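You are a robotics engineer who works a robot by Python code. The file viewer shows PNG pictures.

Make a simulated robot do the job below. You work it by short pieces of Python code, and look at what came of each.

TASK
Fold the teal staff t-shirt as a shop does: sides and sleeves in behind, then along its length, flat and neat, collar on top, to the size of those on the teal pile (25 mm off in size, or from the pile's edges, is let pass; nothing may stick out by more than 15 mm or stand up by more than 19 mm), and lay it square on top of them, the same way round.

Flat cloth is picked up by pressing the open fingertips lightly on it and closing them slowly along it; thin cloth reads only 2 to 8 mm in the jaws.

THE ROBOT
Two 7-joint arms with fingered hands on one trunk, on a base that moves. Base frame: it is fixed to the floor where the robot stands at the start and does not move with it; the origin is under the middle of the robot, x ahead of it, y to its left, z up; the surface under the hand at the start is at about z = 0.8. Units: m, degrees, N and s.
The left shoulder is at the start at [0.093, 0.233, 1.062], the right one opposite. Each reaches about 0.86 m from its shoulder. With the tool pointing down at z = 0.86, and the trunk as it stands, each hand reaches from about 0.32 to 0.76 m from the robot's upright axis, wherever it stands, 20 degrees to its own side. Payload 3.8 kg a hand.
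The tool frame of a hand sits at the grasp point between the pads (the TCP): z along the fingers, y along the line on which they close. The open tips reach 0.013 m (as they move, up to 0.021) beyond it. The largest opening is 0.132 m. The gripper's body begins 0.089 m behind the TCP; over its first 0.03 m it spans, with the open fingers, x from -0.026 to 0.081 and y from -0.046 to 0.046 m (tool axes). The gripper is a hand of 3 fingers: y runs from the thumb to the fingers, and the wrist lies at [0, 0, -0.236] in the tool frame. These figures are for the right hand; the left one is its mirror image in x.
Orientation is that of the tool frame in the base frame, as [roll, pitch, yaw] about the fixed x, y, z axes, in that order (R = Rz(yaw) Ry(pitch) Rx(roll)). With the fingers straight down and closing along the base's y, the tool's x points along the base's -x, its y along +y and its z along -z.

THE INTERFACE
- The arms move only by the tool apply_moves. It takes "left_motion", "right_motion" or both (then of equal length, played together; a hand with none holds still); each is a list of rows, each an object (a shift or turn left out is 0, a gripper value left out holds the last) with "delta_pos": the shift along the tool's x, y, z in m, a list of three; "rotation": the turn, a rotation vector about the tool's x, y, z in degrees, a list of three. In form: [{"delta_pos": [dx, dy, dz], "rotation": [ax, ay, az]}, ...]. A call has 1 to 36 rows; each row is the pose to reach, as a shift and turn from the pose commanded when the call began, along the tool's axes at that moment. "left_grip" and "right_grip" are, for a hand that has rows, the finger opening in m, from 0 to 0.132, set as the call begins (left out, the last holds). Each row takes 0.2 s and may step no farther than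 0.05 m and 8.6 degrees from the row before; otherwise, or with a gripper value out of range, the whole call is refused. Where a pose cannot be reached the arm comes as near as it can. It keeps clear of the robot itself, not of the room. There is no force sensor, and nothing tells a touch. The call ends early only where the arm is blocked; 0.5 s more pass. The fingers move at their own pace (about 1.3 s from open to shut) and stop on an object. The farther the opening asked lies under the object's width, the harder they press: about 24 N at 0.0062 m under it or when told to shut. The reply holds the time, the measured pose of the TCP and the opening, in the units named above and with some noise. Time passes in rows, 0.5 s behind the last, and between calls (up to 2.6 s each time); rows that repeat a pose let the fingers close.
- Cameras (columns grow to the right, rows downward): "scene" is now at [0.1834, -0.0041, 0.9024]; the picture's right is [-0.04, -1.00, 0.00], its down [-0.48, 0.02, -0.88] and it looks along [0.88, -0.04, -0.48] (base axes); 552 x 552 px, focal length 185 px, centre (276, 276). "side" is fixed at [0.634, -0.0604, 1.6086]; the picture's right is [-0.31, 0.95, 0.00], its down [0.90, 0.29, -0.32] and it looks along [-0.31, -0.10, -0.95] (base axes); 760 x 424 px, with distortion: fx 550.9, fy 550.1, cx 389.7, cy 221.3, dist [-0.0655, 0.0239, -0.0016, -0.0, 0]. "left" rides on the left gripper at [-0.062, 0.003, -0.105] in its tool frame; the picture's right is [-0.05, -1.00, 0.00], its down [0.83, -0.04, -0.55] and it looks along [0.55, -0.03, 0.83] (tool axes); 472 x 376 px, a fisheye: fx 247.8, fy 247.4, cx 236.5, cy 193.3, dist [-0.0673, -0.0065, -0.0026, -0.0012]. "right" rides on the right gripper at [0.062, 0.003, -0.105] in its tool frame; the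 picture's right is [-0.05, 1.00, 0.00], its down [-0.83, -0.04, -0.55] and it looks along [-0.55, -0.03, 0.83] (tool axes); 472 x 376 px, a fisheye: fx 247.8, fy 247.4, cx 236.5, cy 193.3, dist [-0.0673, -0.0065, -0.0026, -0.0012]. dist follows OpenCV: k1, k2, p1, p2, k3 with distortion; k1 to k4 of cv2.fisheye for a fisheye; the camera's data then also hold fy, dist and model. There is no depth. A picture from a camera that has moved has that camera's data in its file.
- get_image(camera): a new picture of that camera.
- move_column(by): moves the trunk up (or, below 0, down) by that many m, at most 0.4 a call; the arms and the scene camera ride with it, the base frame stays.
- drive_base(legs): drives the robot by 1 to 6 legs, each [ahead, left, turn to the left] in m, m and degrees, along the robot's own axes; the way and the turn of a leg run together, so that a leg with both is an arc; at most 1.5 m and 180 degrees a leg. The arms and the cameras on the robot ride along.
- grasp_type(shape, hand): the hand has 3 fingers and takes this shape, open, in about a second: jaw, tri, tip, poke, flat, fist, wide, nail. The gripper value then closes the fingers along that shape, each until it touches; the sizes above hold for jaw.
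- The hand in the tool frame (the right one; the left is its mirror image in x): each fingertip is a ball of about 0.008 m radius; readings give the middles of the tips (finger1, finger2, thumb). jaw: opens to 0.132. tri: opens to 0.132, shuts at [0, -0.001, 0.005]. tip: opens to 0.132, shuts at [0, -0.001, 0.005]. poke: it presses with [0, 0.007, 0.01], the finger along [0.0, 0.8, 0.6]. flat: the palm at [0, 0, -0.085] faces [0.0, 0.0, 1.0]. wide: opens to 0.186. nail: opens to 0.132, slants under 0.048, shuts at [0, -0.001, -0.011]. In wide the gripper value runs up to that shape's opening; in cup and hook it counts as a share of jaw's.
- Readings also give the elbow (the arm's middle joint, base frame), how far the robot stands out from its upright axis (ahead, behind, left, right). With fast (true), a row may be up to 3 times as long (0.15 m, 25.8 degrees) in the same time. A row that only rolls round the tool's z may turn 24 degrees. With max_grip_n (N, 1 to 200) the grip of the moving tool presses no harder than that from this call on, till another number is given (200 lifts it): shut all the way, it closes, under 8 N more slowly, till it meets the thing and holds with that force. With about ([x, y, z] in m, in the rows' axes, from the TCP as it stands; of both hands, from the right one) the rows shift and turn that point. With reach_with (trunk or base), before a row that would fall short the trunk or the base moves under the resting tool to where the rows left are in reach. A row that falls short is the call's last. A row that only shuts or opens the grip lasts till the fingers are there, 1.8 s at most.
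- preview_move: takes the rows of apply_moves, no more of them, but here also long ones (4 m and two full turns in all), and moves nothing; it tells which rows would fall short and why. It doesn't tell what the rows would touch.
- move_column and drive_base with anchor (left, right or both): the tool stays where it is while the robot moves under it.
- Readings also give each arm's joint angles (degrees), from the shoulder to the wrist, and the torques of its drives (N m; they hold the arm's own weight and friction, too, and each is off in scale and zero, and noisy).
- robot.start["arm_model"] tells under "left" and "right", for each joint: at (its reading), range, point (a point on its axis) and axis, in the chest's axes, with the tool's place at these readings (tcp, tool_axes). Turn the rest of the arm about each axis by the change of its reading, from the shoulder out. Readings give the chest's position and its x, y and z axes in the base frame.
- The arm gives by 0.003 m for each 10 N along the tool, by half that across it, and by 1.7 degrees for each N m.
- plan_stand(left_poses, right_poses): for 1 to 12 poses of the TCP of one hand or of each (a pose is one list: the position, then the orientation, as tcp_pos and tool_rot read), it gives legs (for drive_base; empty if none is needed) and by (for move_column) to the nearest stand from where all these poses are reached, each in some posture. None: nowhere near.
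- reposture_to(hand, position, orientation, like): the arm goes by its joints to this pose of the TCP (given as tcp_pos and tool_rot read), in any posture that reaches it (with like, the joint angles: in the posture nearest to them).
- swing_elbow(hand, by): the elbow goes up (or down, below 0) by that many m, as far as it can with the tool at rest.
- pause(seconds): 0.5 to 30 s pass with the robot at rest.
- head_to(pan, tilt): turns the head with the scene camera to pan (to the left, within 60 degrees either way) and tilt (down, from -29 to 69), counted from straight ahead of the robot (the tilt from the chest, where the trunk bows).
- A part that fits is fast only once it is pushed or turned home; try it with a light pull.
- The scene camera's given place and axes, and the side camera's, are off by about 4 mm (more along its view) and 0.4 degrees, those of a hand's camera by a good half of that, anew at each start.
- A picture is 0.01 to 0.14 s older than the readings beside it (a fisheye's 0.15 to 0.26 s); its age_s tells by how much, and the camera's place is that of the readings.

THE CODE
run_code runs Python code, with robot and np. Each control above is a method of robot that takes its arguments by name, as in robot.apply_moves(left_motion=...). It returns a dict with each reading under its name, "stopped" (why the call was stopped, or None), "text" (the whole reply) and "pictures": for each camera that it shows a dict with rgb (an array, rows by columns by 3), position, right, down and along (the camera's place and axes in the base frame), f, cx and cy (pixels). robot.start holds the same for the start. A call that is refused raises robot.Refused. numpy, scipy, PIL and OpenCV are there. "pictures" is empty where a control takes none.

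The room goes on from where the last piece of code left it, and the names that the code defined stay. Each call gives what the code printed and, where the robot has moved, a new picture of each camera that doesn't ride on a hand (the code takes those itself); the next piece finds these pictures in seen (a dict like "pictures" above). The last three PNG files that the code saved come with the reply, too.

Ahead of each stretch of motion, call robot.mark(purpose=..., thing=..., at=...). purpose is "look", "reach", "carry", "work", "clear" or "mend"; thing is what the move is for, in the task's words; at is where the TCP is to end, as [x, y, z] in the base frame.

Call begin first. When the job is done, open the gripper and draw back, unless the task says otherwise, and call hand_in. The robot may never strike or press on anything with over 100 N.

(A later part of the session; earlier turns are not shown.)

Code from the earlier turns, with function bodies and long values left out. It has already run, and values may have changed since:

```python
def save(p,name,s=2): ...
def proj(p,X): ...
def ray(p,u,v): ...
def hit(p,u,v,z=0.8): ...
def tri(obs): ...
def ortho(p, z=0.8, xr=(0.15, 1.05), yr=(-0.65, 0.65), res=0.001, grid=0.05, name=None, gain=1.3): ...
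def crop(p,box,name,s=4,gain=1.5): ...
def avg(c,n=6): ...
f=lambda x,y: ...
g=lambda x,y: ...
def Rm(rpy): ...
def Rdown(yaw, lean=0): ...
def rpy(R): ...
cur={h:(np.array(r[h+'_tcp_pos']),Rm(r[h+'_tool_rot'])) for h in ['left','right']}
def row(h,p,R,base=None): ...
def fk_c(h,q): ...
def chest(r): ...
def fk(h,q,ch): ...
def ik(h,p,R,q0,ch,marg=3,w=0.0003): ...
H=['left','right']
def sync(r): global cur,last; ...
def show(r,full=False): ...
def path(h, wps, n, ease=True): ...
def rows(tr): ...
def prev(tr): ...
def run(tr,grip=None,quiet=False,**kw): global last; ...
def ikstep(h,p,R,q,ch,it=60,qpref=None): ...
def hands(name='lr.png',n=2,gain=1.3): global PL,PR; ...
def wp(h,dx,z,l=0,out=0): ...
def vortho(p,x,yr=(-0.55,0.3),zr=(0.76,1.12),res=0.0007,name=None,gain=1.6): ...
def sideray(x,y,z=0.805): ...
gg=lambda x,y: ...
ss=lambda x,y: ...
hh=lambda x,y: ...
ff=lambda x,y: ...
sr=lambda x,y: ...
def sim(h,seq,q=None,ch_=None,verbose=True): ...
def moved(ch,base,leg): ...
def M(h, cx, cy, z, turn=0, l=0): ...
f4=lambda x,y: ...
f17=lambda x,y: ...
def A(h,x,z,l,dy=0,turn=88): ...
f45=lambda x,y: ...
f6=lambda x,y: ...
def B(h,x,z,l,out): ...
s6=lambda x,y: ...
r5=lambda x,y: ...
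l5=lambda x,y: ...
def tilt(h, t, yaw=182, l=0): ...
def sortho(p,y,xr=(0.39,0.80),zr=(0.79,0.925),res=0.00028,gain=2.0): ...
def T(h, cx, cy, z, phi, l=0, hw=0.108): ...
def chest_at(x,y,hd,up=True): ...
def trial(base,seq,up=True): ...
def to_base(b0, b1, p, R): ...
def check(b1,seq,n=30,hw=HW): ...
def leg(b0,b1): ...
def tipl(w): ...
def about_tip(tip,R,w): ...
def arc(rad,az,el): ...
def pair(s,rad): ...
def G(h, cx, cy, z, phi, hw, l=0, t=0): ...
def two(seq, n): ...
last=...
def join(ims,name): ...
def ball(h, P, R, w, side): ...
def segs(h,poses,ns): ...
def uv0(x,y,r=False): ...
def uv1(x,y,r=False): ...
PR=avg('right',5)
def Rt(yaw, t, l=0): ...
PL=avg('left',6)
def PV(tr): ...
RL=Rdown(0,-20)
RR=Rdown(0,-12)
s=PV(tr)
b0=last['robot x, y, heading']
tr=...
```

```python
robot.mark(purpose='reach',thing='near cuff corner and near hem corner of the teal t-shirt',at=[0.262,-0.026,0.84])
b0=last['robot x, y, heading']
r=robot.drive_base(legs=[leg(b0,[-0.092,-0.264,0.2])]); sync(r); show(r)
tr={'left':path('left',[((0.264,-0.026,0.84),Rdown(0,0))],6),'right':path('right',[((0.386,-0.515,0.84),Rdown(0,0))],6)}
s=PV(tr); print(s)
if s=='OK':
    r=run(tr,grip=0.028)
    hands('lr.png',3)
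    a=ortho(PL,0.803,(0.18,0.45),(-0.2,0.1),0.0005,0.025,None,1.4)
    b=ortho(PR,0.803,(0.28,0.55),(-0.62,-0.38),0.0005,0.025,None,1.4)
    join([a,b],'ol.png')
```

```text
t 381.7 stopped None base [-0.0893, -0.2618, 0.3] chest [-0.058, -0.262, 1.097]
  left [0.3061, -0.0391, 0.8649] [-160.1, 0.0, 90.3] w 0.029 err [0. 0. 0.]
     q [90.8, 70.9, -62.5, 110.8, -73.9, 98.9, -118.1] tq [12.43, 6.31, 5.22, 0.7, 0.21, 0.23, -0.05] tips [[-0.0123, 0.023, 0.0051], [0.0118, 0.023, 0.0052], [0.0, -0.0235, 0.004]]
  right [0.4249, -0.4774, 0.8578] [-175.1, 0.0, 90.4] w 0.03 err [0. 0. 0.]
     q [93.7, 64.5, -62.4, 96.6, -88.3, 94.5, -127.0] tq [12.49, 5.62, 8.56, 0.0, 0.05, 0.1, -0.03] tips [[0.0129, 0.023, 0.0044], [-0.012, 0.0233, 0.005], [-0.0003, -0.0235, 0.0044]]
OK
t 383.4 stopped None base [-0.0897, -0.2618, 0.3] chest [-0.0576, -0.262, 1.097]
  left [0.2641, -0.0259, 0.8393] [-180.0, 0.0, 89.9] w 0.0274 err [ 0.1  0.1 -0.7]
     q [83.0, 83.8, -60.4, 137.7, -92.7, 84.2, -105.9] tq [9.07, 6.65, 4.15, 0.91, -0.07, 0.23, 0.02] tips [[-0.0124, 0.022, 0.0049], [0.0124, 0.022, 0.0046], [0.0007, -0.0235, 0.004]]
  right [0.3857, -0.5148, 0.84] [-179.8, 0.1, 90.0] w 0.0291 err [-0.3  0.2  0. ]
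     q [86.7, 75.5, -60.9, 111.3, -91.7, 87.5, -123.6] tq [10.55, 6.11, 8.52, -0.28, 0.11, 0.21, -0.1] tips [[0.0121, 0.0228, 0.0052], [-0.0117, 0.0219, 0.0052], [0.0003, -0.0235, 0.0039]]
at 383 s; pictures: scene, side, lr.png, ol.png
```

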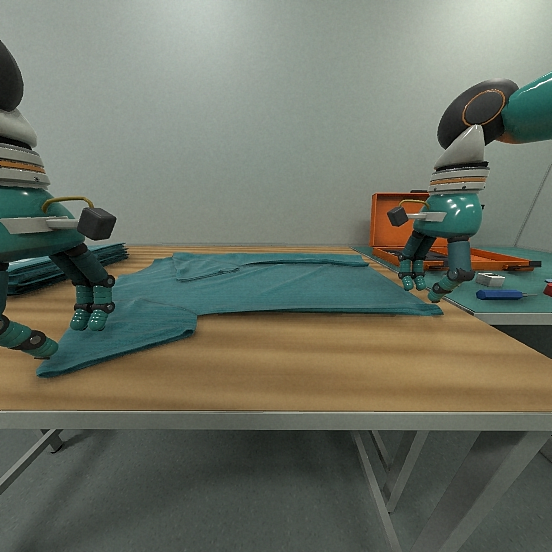

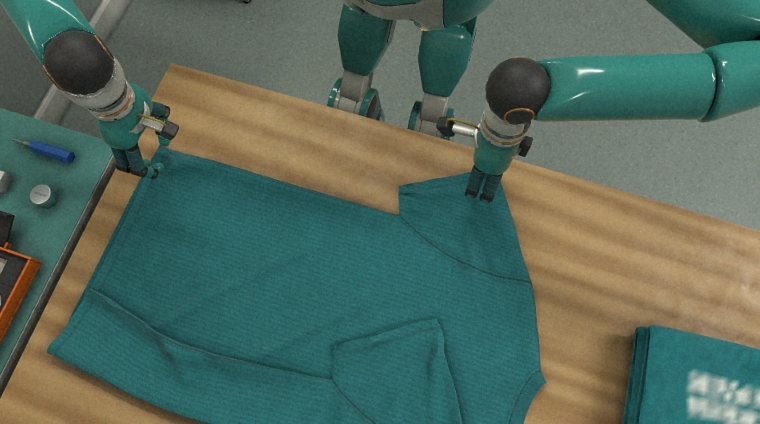

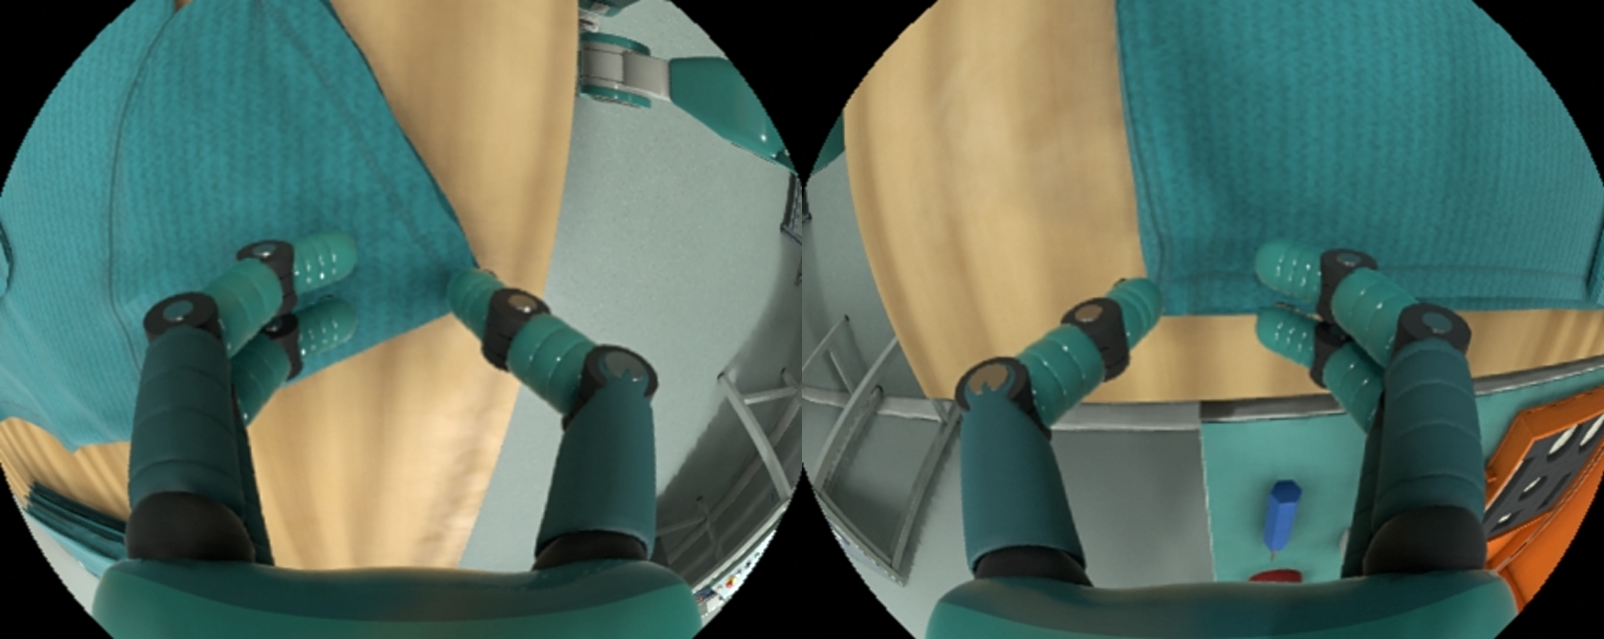

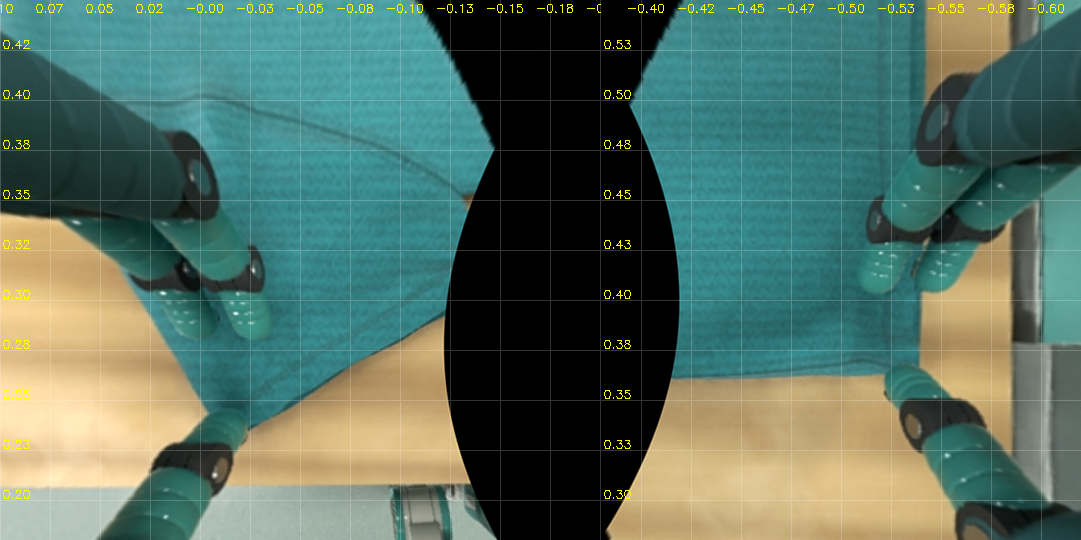

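```python
pL=np.array([0.261,-0.024,0.8147]); pR=np.array([0.389,-0.519,0.8127])
R0=Rdown(0,0)
robot.mark(purpose='reach',thing='near cuff corner and near hem corner of the teal t-shirt',at=pL.tolist())
r=run({'left':path('left',[(pL,R0)],4),'right':path('right',[(pR,R0)],4)})
r=run({h:[cur[h]]*6 for h in H},grip=0,max_grip_n=7.5)
robot.mark(purpose='work',thing='near side and sleeve of the teal t-shirt',at=[0.255,-0.024,0.835])
r=run({'left':path('left',[(pL+[-0.008,0,0.02],Rdown(0,-3))],3),'right':path('right',[(pR+[-0.008,0,0.02],R0)],3)},grip=0,max_grip_n=9)
hands('lr.png',3)
```

```text
t 384.6 stopped None base [-0.0897, -0.2619, 0.3] chest [-0.0583, -0.2621, 1.0972]
  left [0.2611, -0.0244, 0.8169] [179.9, 0.1, 89.9] w 0.0277 err [ 0.1 -0.4  2.2]
     q [80.0, 83.0, -62.0, 137.5, -96.8, 82.3, -105.8] tq [7.1, 7.42, 2.71, 0.66, -0.05, 0.41, -0.05] tips [[-0.0124, 0.022, 0.0049], [0.0124, 0.022, 0.0046], [0.0007, -0.0235, 0.004]]
  right [0.3893, -0.5187, 0.8144] [-180.0, 0.0, 90.0] w 0.0295 err [0.3 0.3 1.7]
     q [84.2, 74.4, -62.0, 109.8, -94.4, 84.9, -124.7] tq [8.39, 6.88, 6.71, 0.06, 0.06, 0.14, 0.03] tips [[0.0126, 0.0209, 0.0043], [-0.0117, 0.0219, 0.0052], [0.0003, -0.0235, 0.0039]]
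t 386.3 stopped None base [-0.0897, -0.2618, 0.3] chest [-0.0585, -0.262, 1.0972]
  left [0.262, -0.024, 0.8183] [179.7, 0.1, 90.0] w 0.0 err [1.  0.  3.6]
     q [80.1, 83.1, -61.8, 137.6, -96.8, 82.4, -105.7] tq [5.62, 6.15, 1.56, 1.69, 0.48, 0.13, -0.08] tips [[-0.0118, 0.005, 0.0073], [0.0118, 0.0058, 0.0073], [-0.0004, -0.0083, 0.0043]]
  right [0.3902, -0.5185, 0.8161] [179.7, 0.0, 90.0] w 0.0 err [1.2 0.5 3.4]
     q [84.3, 74.5, -61.9, 109.9, -94.5, 84.9, -124.6] tq [7.61, 5.68, 4.53, -0.12, 0.29, 0.35, -0.05] tips [[0.0121, 0.0065, 0.0057], [-0.0114, 0.0062, 0.0073], [-0.0003, -0.0082, 0.0055]]
t 387.4 stopped None base [-0.0897, -0.2618, 0.3] chest [-0.0577, -0.262, 1.097]
  left [0.2532, -0.024, 0.8349] [-177.1, 0.1, 89.9] w 0.0 err [0.2 0.  0.2]
     q [82.0, 83.8, -60.3, 137.3, -90.6, 84.7, -106.7] tq [8.33, 6.93, 4.04, 0.98, 0.1, 0.16, -0.03] tips [[-0.0126, 0.0037, 0.0061], [0.0126, 0.0052, 0.0062], [-0.0004, -0.0083, 0.0043]]
  right [0.3809, -0.5191, 0.8325] [-179.9, 0.0, 90.0] w 0.0 err [-0.1 -0.1 -0.2]
     q [85.2, 76.3, -60.7, 112.3, -92.5, 86.5, -123.6] tq [10.36, 6.34, 8.39, -0.26, 0.09, 0.18, -0.1] tips [[0.0115, 0.0049, 0.0056], [-0.0119, 0.0057, 0.0055], [-0.0003, -0.0071, 0.0046]]
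at 387 s; pictures: scene, side, lr.png
```

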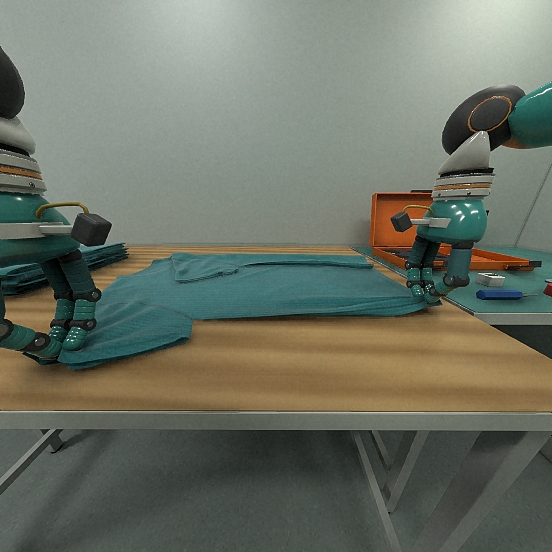

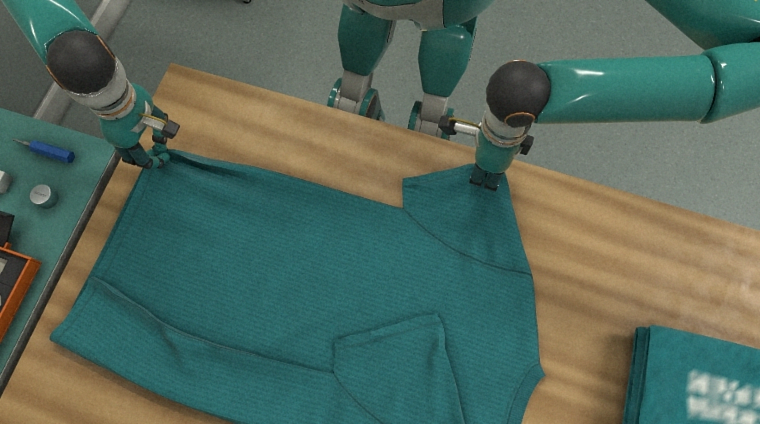

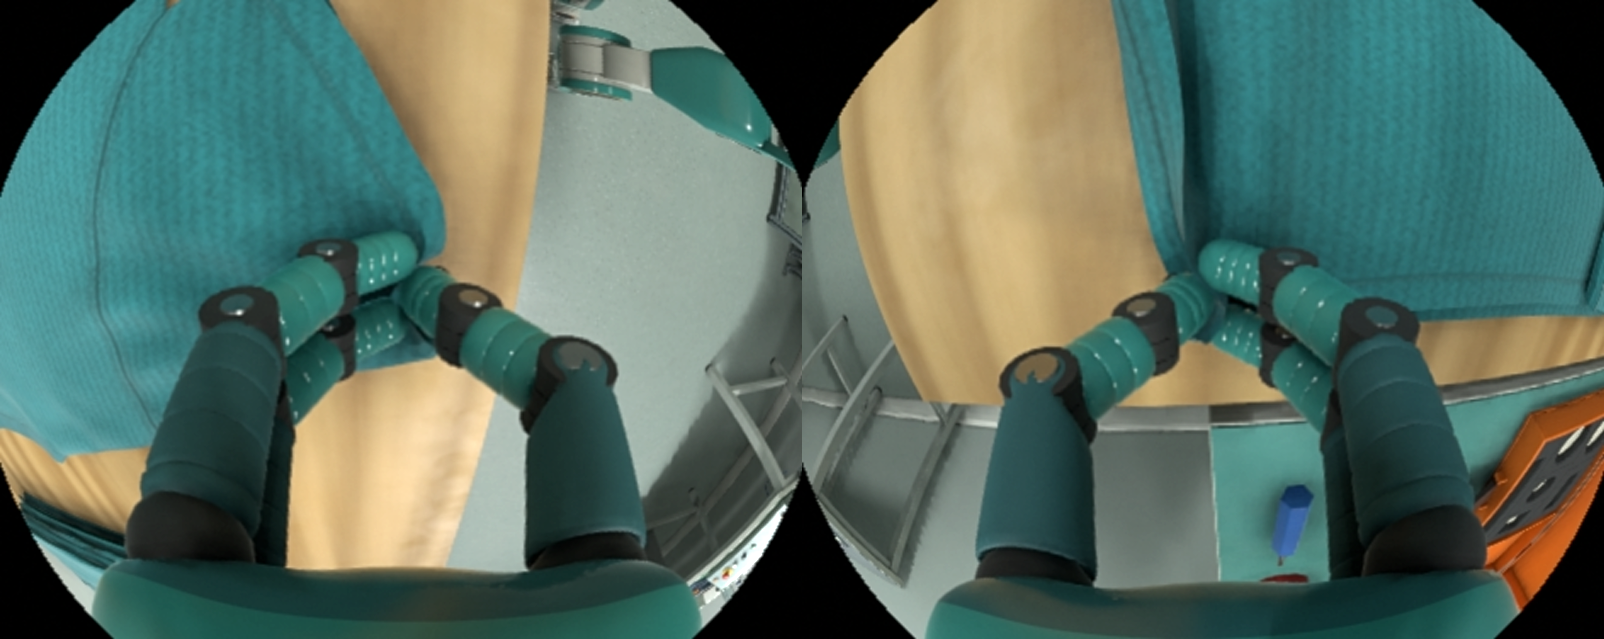

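```python
robot.mark(purpose='work',thing='teal t-shirt',at=[0.168,-0.024,0.838])
tr={'left':path('left',[((0.168,-0.024,0.838),Rdown(0,-22))],8),'right':path('right',[((0.301,-0.519,0.833),R0)],8)}
s=PV(tr); print(s)
if s=='OK':
    r=run(tr)
    S=avg('side',5); ortho(S,0.805,(0.12,0.78),(-0.65,0.25),0.0007,0.05,'o.png',1.4)
    hands('lr.png',2)
```

```text
OK
t 389.4 stopped None base [-0.0897, -0.2618, 0.3] chest [-0.0574, -0.262, 1.0964]
  left [0.1678, -0.024, 0.8385] [-157.8, -0.3, 89.8] w 0.0 err [-0.2  0.   0.5]
     q [81.9, 83.6, -63.2, 138.7, -74.6, 88.5, -106.6] tq [8.55, 6.54, 3.75, 0.99, 0.46, 0.34, -0.07] tips [[-0.0126, 0.0037, 0.0061], [0.0126, 0.0052, 0.0062], [-0.0004, -0.0083, 0.0043]]
  right [0.3014, -0.5189, 0.833] [-179.9, 0.1, 90.0] w 0.0 err [0.4 0.1 0. ]
     q [80.6, 84.7, -58.9, 130.0, -92.4, 83.7, -114.0] tq [7.84, 7.1, 7.9, 0.0, 0.13, 0.16, -0.04] tips [[0.0115, 0.0049, 0.0056], [-0.0119, 0.0057, 0.0055], [-0.0003, -0.0071, 0.0046]]
at 390 s; pictures: scene, side, o.png, lr.png
```

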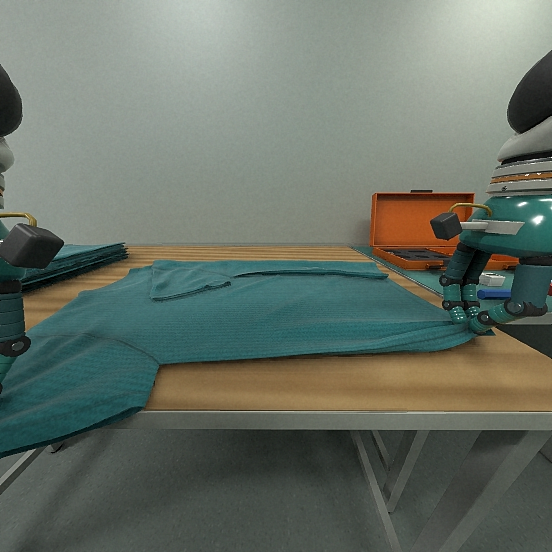

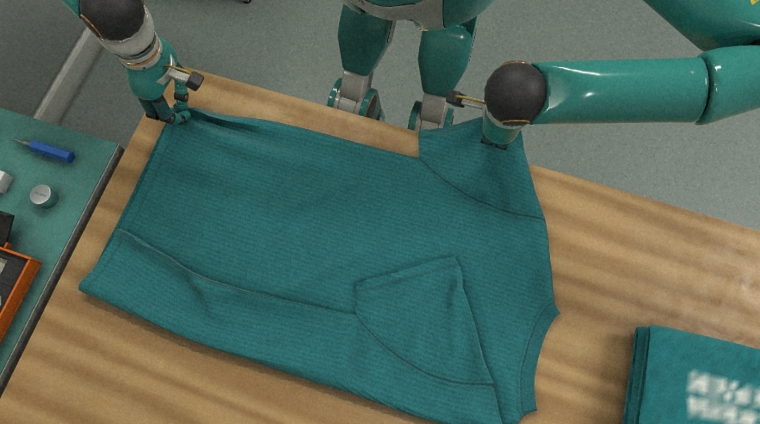

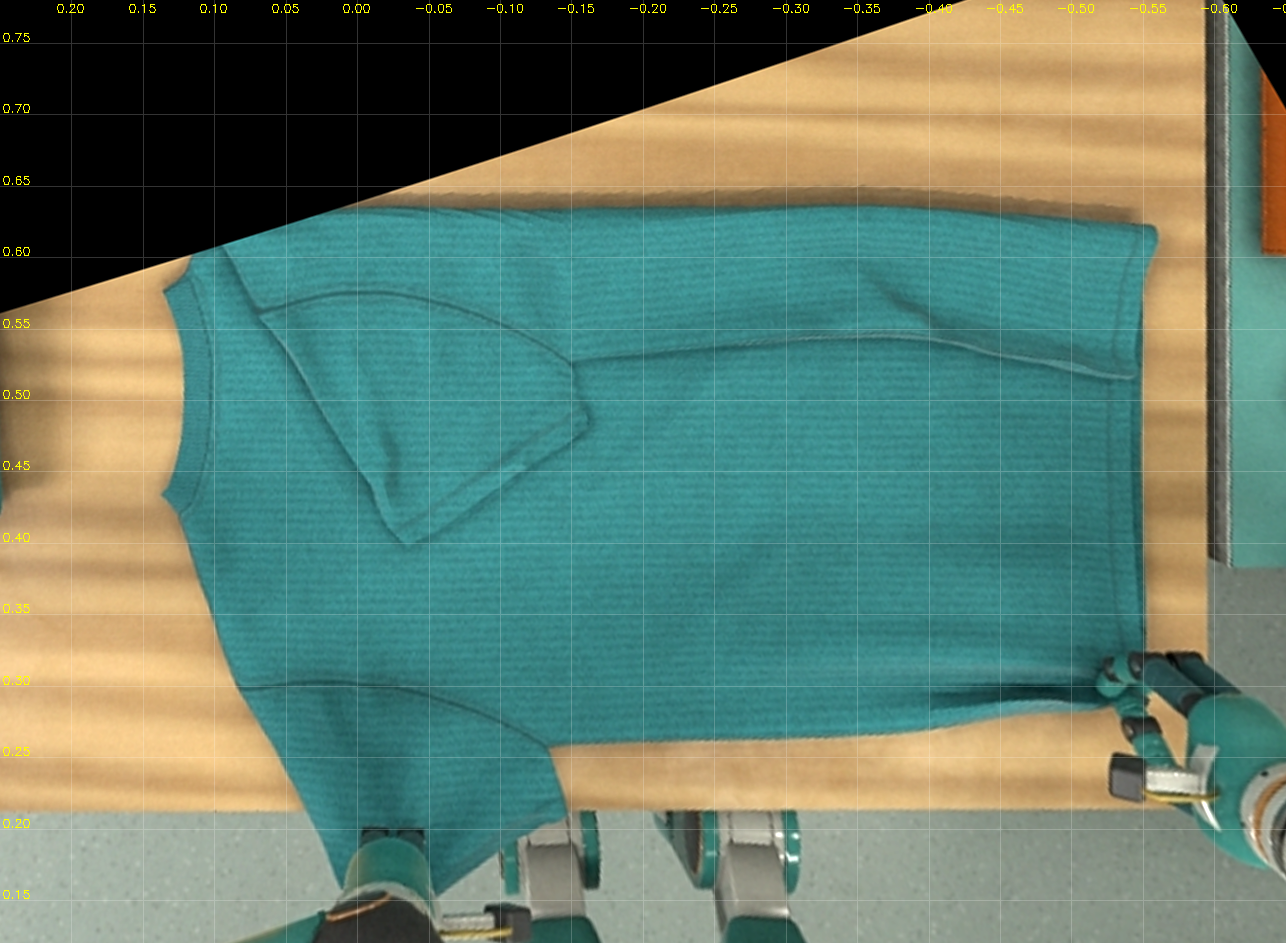

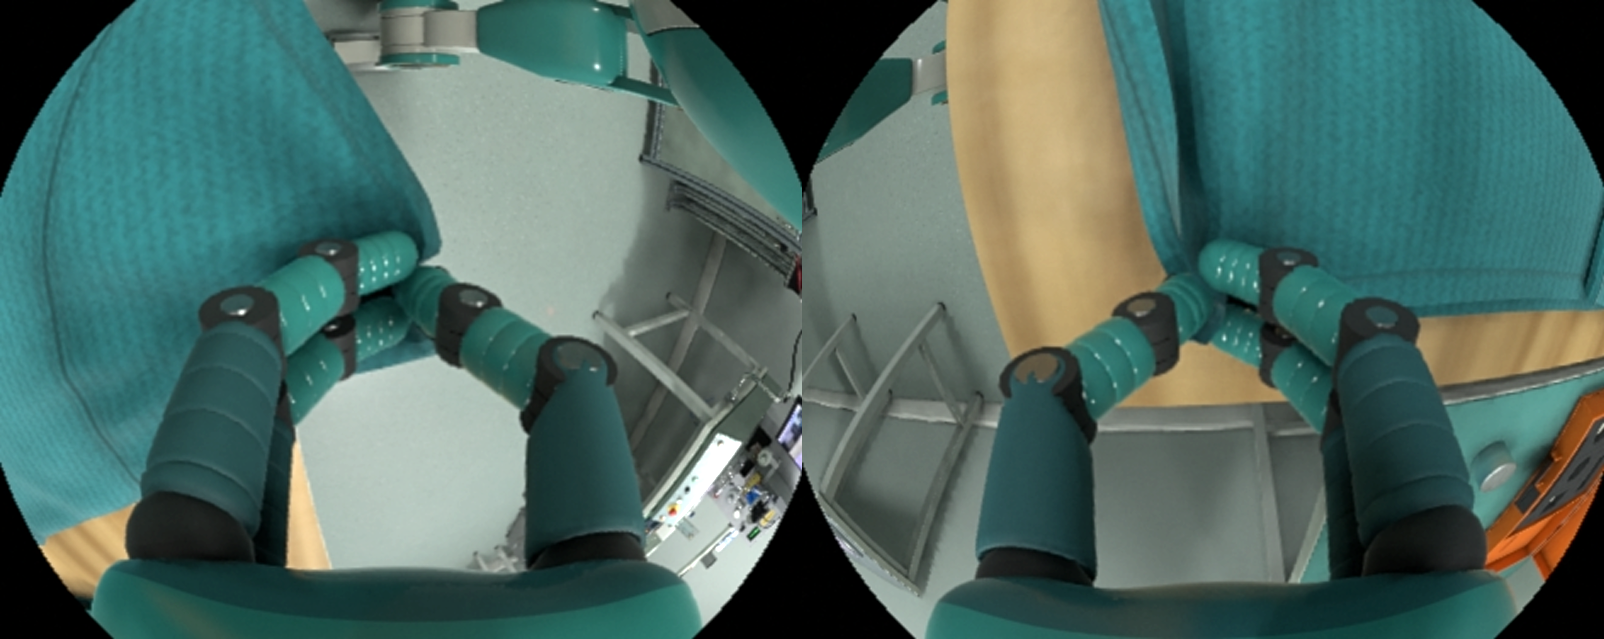

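```python
robot.mark(purpose='work',thing='near side and sleeve of the teal t-shirt',at=[0.555,-0.024,0.855])
WL=[((0.205,-0.024,0.895),Rdown(0,-22)),((0.27,-0.024,0.95),Rdown(0,-18)),((0.368,-0.024,0.98),Rdown(0,-12)),((0.47,-0.024,0.945),Rdown(0,-6)),((0.525,-0.024,0.895),Rdown(0,-3)),((0.555,-0.024,0.855),Rdown(0,0))]
WR=[((0.312,-0.519,0.85),Rdown(0,-2)),((0.335,-0.519,0.868),Rdown(0,-6)),((0.368,-0.519,0.877),Rdown(0,-12)),((0.398,-0.519,0.868),Rdown(0,-18)),((0.414,-0.519,0.854),Rdown(0,-22)),((0.421,-0.519,0.843),Rdown(0,-25))]
ns=[3,3,3,3,3,3]
tr={'left':segs('left',WL,ns),'right':segs('right',WR,ns)}
s=PV(tr); print(s)
if s=='OK':
    r=run(tr)
    S=avg('side',5); ortho(S,0.807,(0.25,0.72),(-0.65,0.25),0.0007,0.05,'o.png',1.4)
    hands('lr.png',2)
```

```text
OK
t 393.7 stopped None base [-0.0897, -0.2618, 0.3] chest [-0.0577, -0.2619, 1.0969]
  left [0.5547, -0.0241, 0.8545] [179.9, 0.1, 90.1] w 0.0 err [-0.3 -0.1 -0.5]
     q [103.4, 51.1, -71.5, 59.6, -90.1, 88.7, -149.1] tq [17.49, 6.76, 4.49, 0.98, -0.12, 0.0, 0.02] tips [[-0.0126, 0.0037, 0.0061], [0.0126, 0.0052, 0.0062], [0.0001, -0.0067, 0.005]]
  right [0.4205, -0.5188, 0.8425] [-155.1, 0.0, 90.0] w 0.0 err [-0.5  0.2 -0.5]
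     q [96.5, 58.9, -69.8, 73.3, -76.8, 105.4, -142.4] tq [13.48, 5.67, 7.83, -0.2, 0.2, 0.4, -0.02] tips [[0.0115, 0.0049, 0.0056], [-0.0119, 0.0057, 0.0055], [-0.0003, -0.0071, 0.0046]]
at 394 s; pictures: scene, side, o.png, lr.png
```

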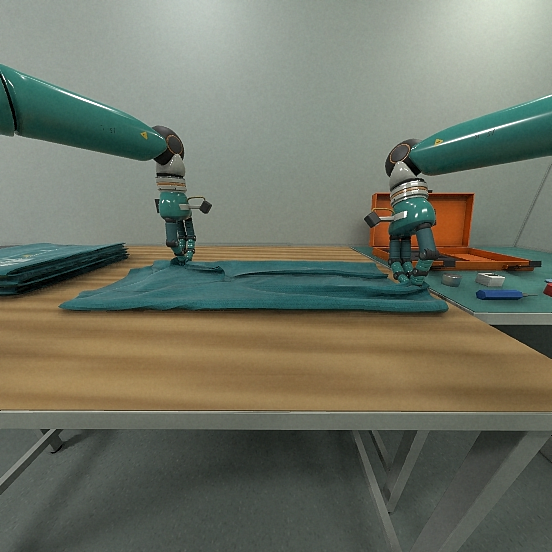

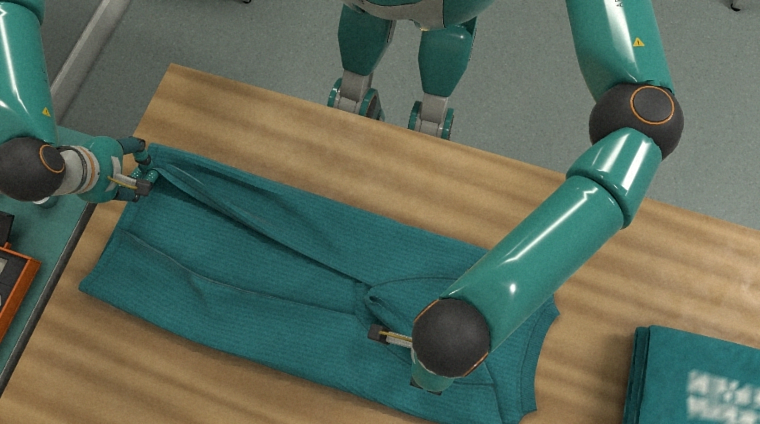

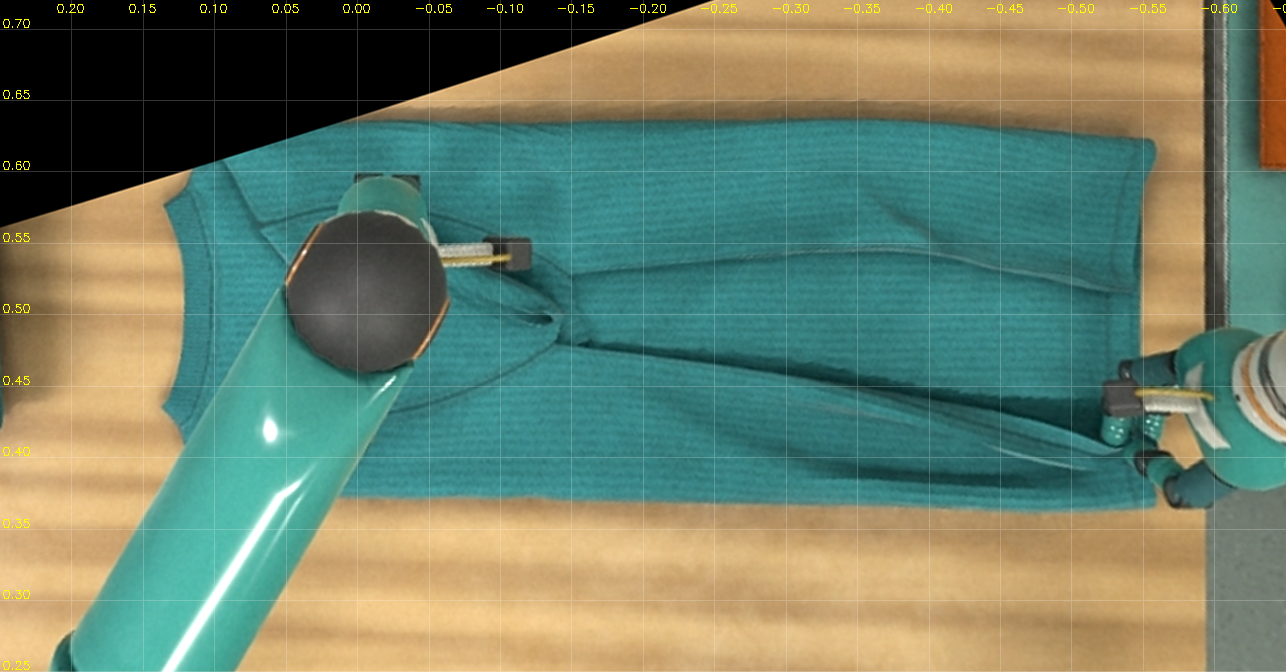

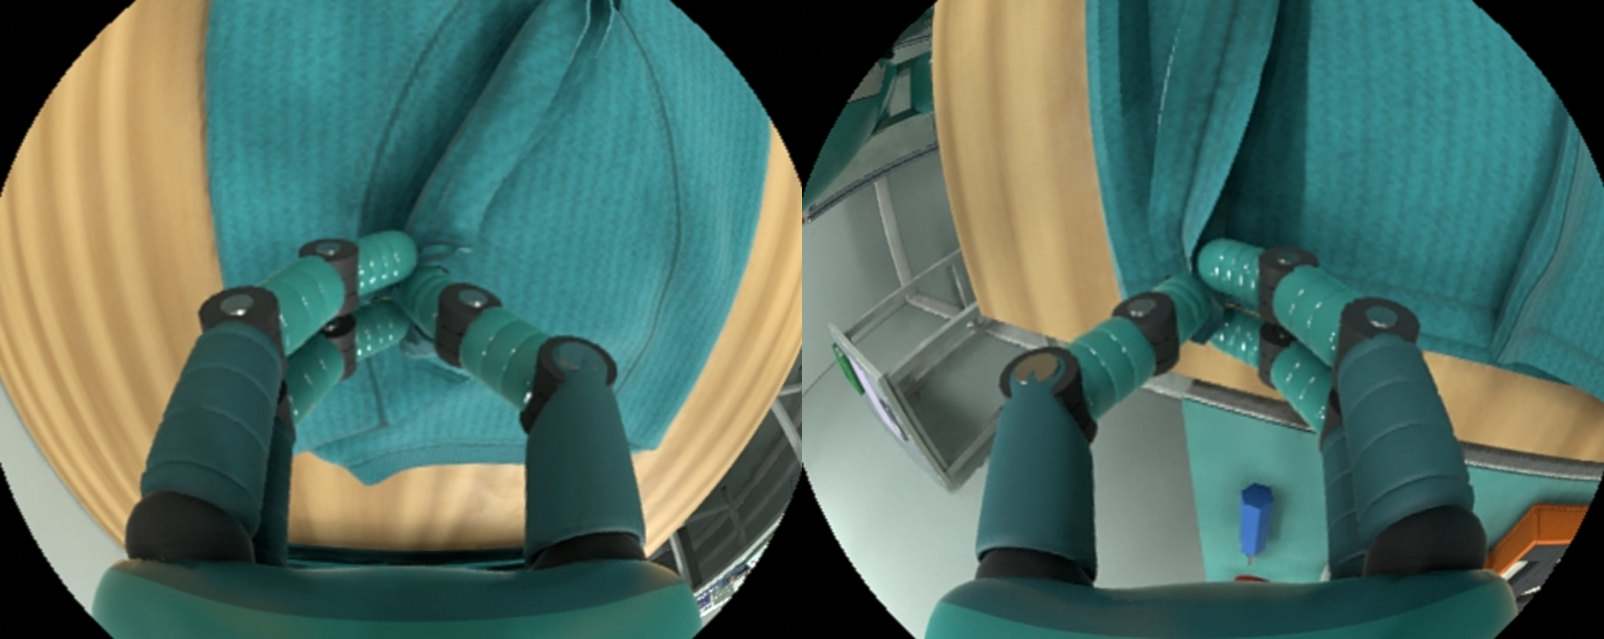

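```python
robot.mark(purpose='work',thing='near side and sleeve of the teal t-shirt',at=[0.57,-0.024,0.835])
tr={'left':path('left',[((0.569,-0.024,0.835),Rdown(0,-3))],4),'right':path('right',[((0.45,-0.519,0.829),Rdown(0,-25))],4)}
s=PV(tr); print(s)
if s=='OK':
    r=run(tr)
    S=avg('side',5); ortho(S,0.807,(0.25,0.72),(-0.65,0.25),0.0007,0.05,'o.png',1.4)
    hands('lr.png',2)
    ortho(PL,0.807,(0.3,0.7),(-0.2,0.2),0.0006,0.05,'ol.png',1.4)
```

```text
OK
t 394.9 stopped None base [-0.0897, -0.2619, 0.3] chest [-0.0574, -0.262, 1.0969]
  left [0.5687, -0.0241, 0.8345] [-177.0, -0.3, 90.1] w 0.0 err [-0.3 -0.1 -0.5]
     q [104.0, 44.1, -72.5, 45.5, -89.9, 89.9, -156.3] tq [19.34, 7.18, 3.63, 0.91, -0.11, -0.02, -0.01] tips [[-0.0126, 0.0037, 0.0061], [0.0126, 0.0052, 0.0062], [0.0001, -0.0067, 0.005]]
  right [0.4504, -0.519, 0.8287] [-155.1, 0.0, 89.9] w 0.0 err [ 0.4  0.  -0.3]
     q [97.7, 53.2, -71.1, 61.4, -79.3, 105.9, -148.8] tq [14.38, 6.21, 6.79, 0.14, 0.14, 0.39, -0.07] tips [[0.0115, 0.0049, 0.0056], [-0.0119, 0.0057, 0.0055], [-0.0003, -0.0071, 0.0046]]
at 396 s; pictures: scene, side, o.png, lr.png, ol.png
```

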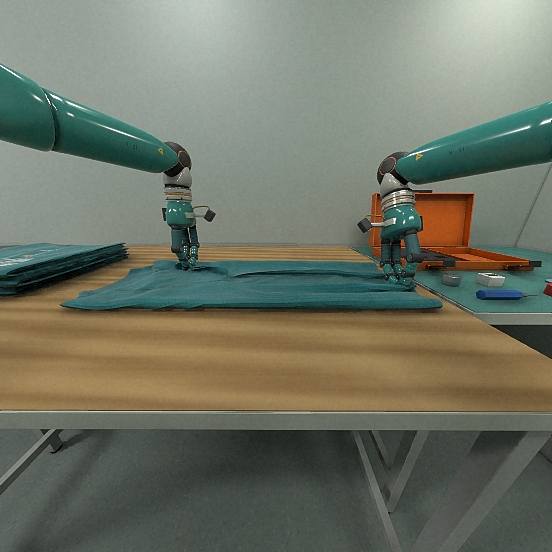

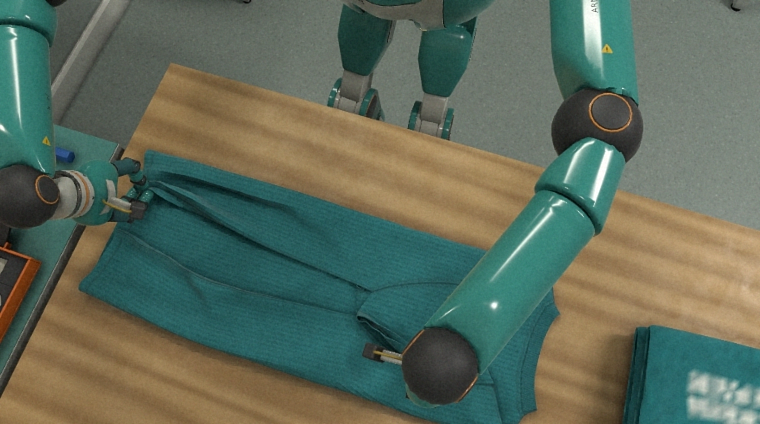

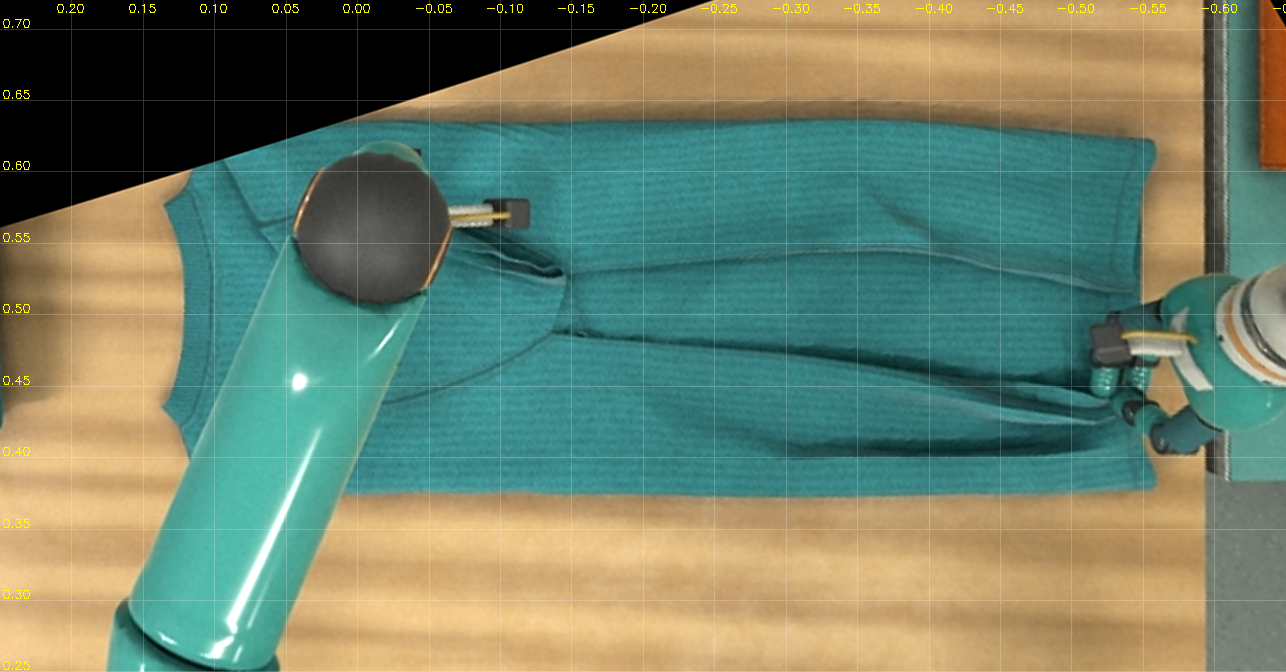

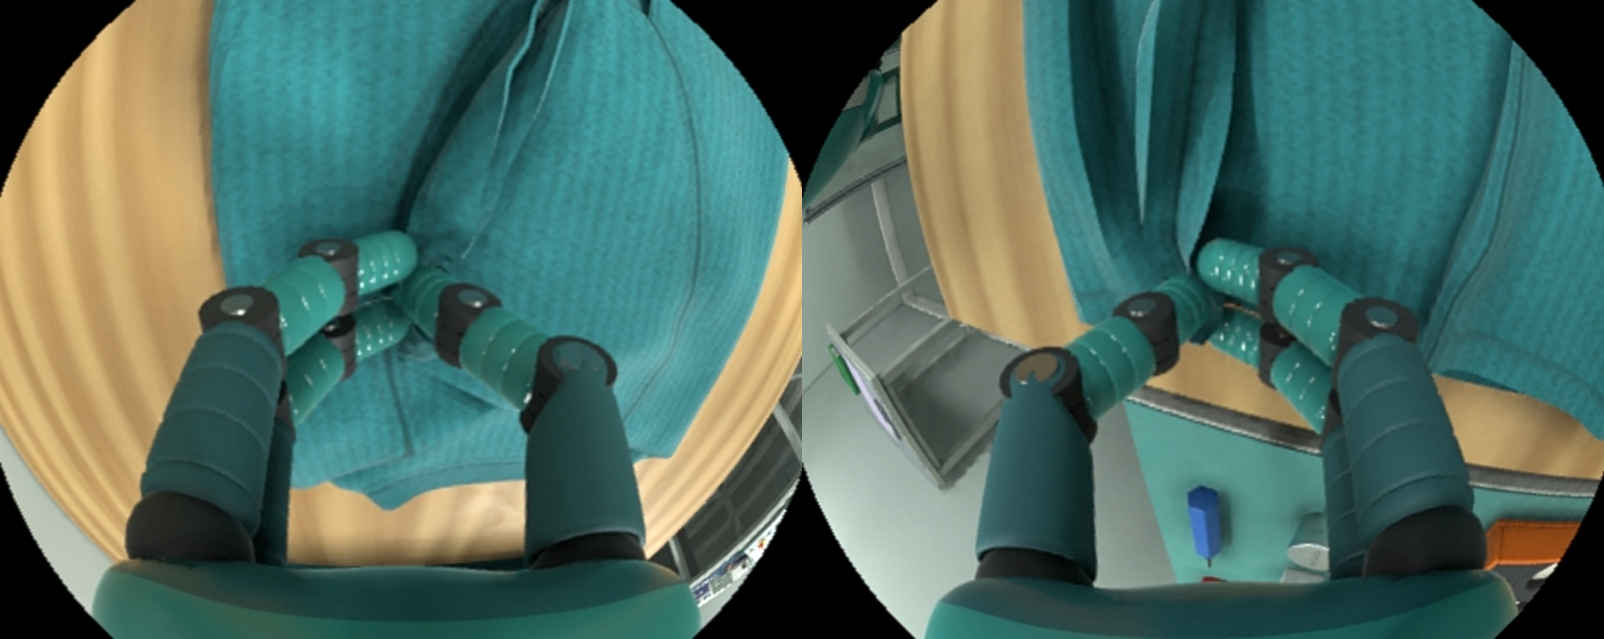

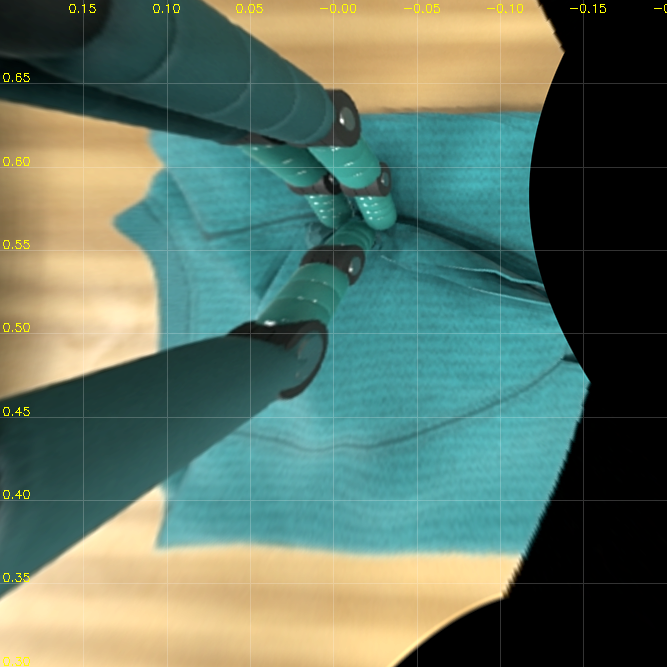

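```python
robot.mark(purpose='clear',thing='near side and sleeve of the teal t-shirt',at=[0.53,-0.024,0.87])
r=run({h:[cur[h]]*2 for h in H},grip=0.034,quiet=True)
tr={'left':path('left',[((0.566,-0.024,0.862),Rdown(0,0)),((0.53,-0.024,0.872),Rdown(0,20))],7),'right':path('right',[((0.452,-0.519,0.86),Rdown(0,-12)),((0.43,-0.505,0.868),Rdown(0,20))],7)}
s=PV(tr); print(s)
if s=='OK':
    r=run(tr)
    S=avg('side',5); ortho(S,0.807,(0.25,0.72),(-0.65,0.25),0.0007,0.05,'o.png',1.4)
    hands('lr.png',2)
    a=ortho(PL,0.812,(0.33,0.68),(-0.2,0.15),0.0005,0.05,None,1.4)
    b=ortho(PR,0.812,(0.33,0.68),(-0.62,-0.35),0.0005,0.05,None,1.4)
    join([a,b],'ol.png')
```

```text
OK
t 398.7 stopped None base [-0.0897, -0.2618, 0.3] chest [-0.0574, -0.2619, 1.0969]
  left [0.53, -0.0236, 0.8715] [159.9, -0.1, 90.1] w 0.0347 err [ 0.   0.4 -0.5]
     q [98.6, 67.6, -70.5, 95.2, -104.3, 74.1, -127.6] tq [15.04, 6.15, 5.97, 0.38, -0.15, -0.02, -0.12] tips [[-0.012, 0.025, 0.0056], [0.0113, 0.0241, 0.0053], [0.0005, -0.0252, 0.0044]]
  right [0.4301, -0.5051, 0.8681] [159.9, 0.1, 90.0] w 0.0356 err [ 0.1 -0.1  0.1]
     q [90.4, 79.7, -64.5, 120.4, -107.5, 76.7, -114.5] tq [10.05, 5.59, 8.46, -0.47, -0.13, 0.07, -0.1] tips [[0.0123, 0.0238, 0.0052], [-0.013, 0.0256, 0.0053], [0.0005, -0.027, 0.0047]]
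at 399 s; pictures: scene, side, o.png, lr.png, ol.png
```

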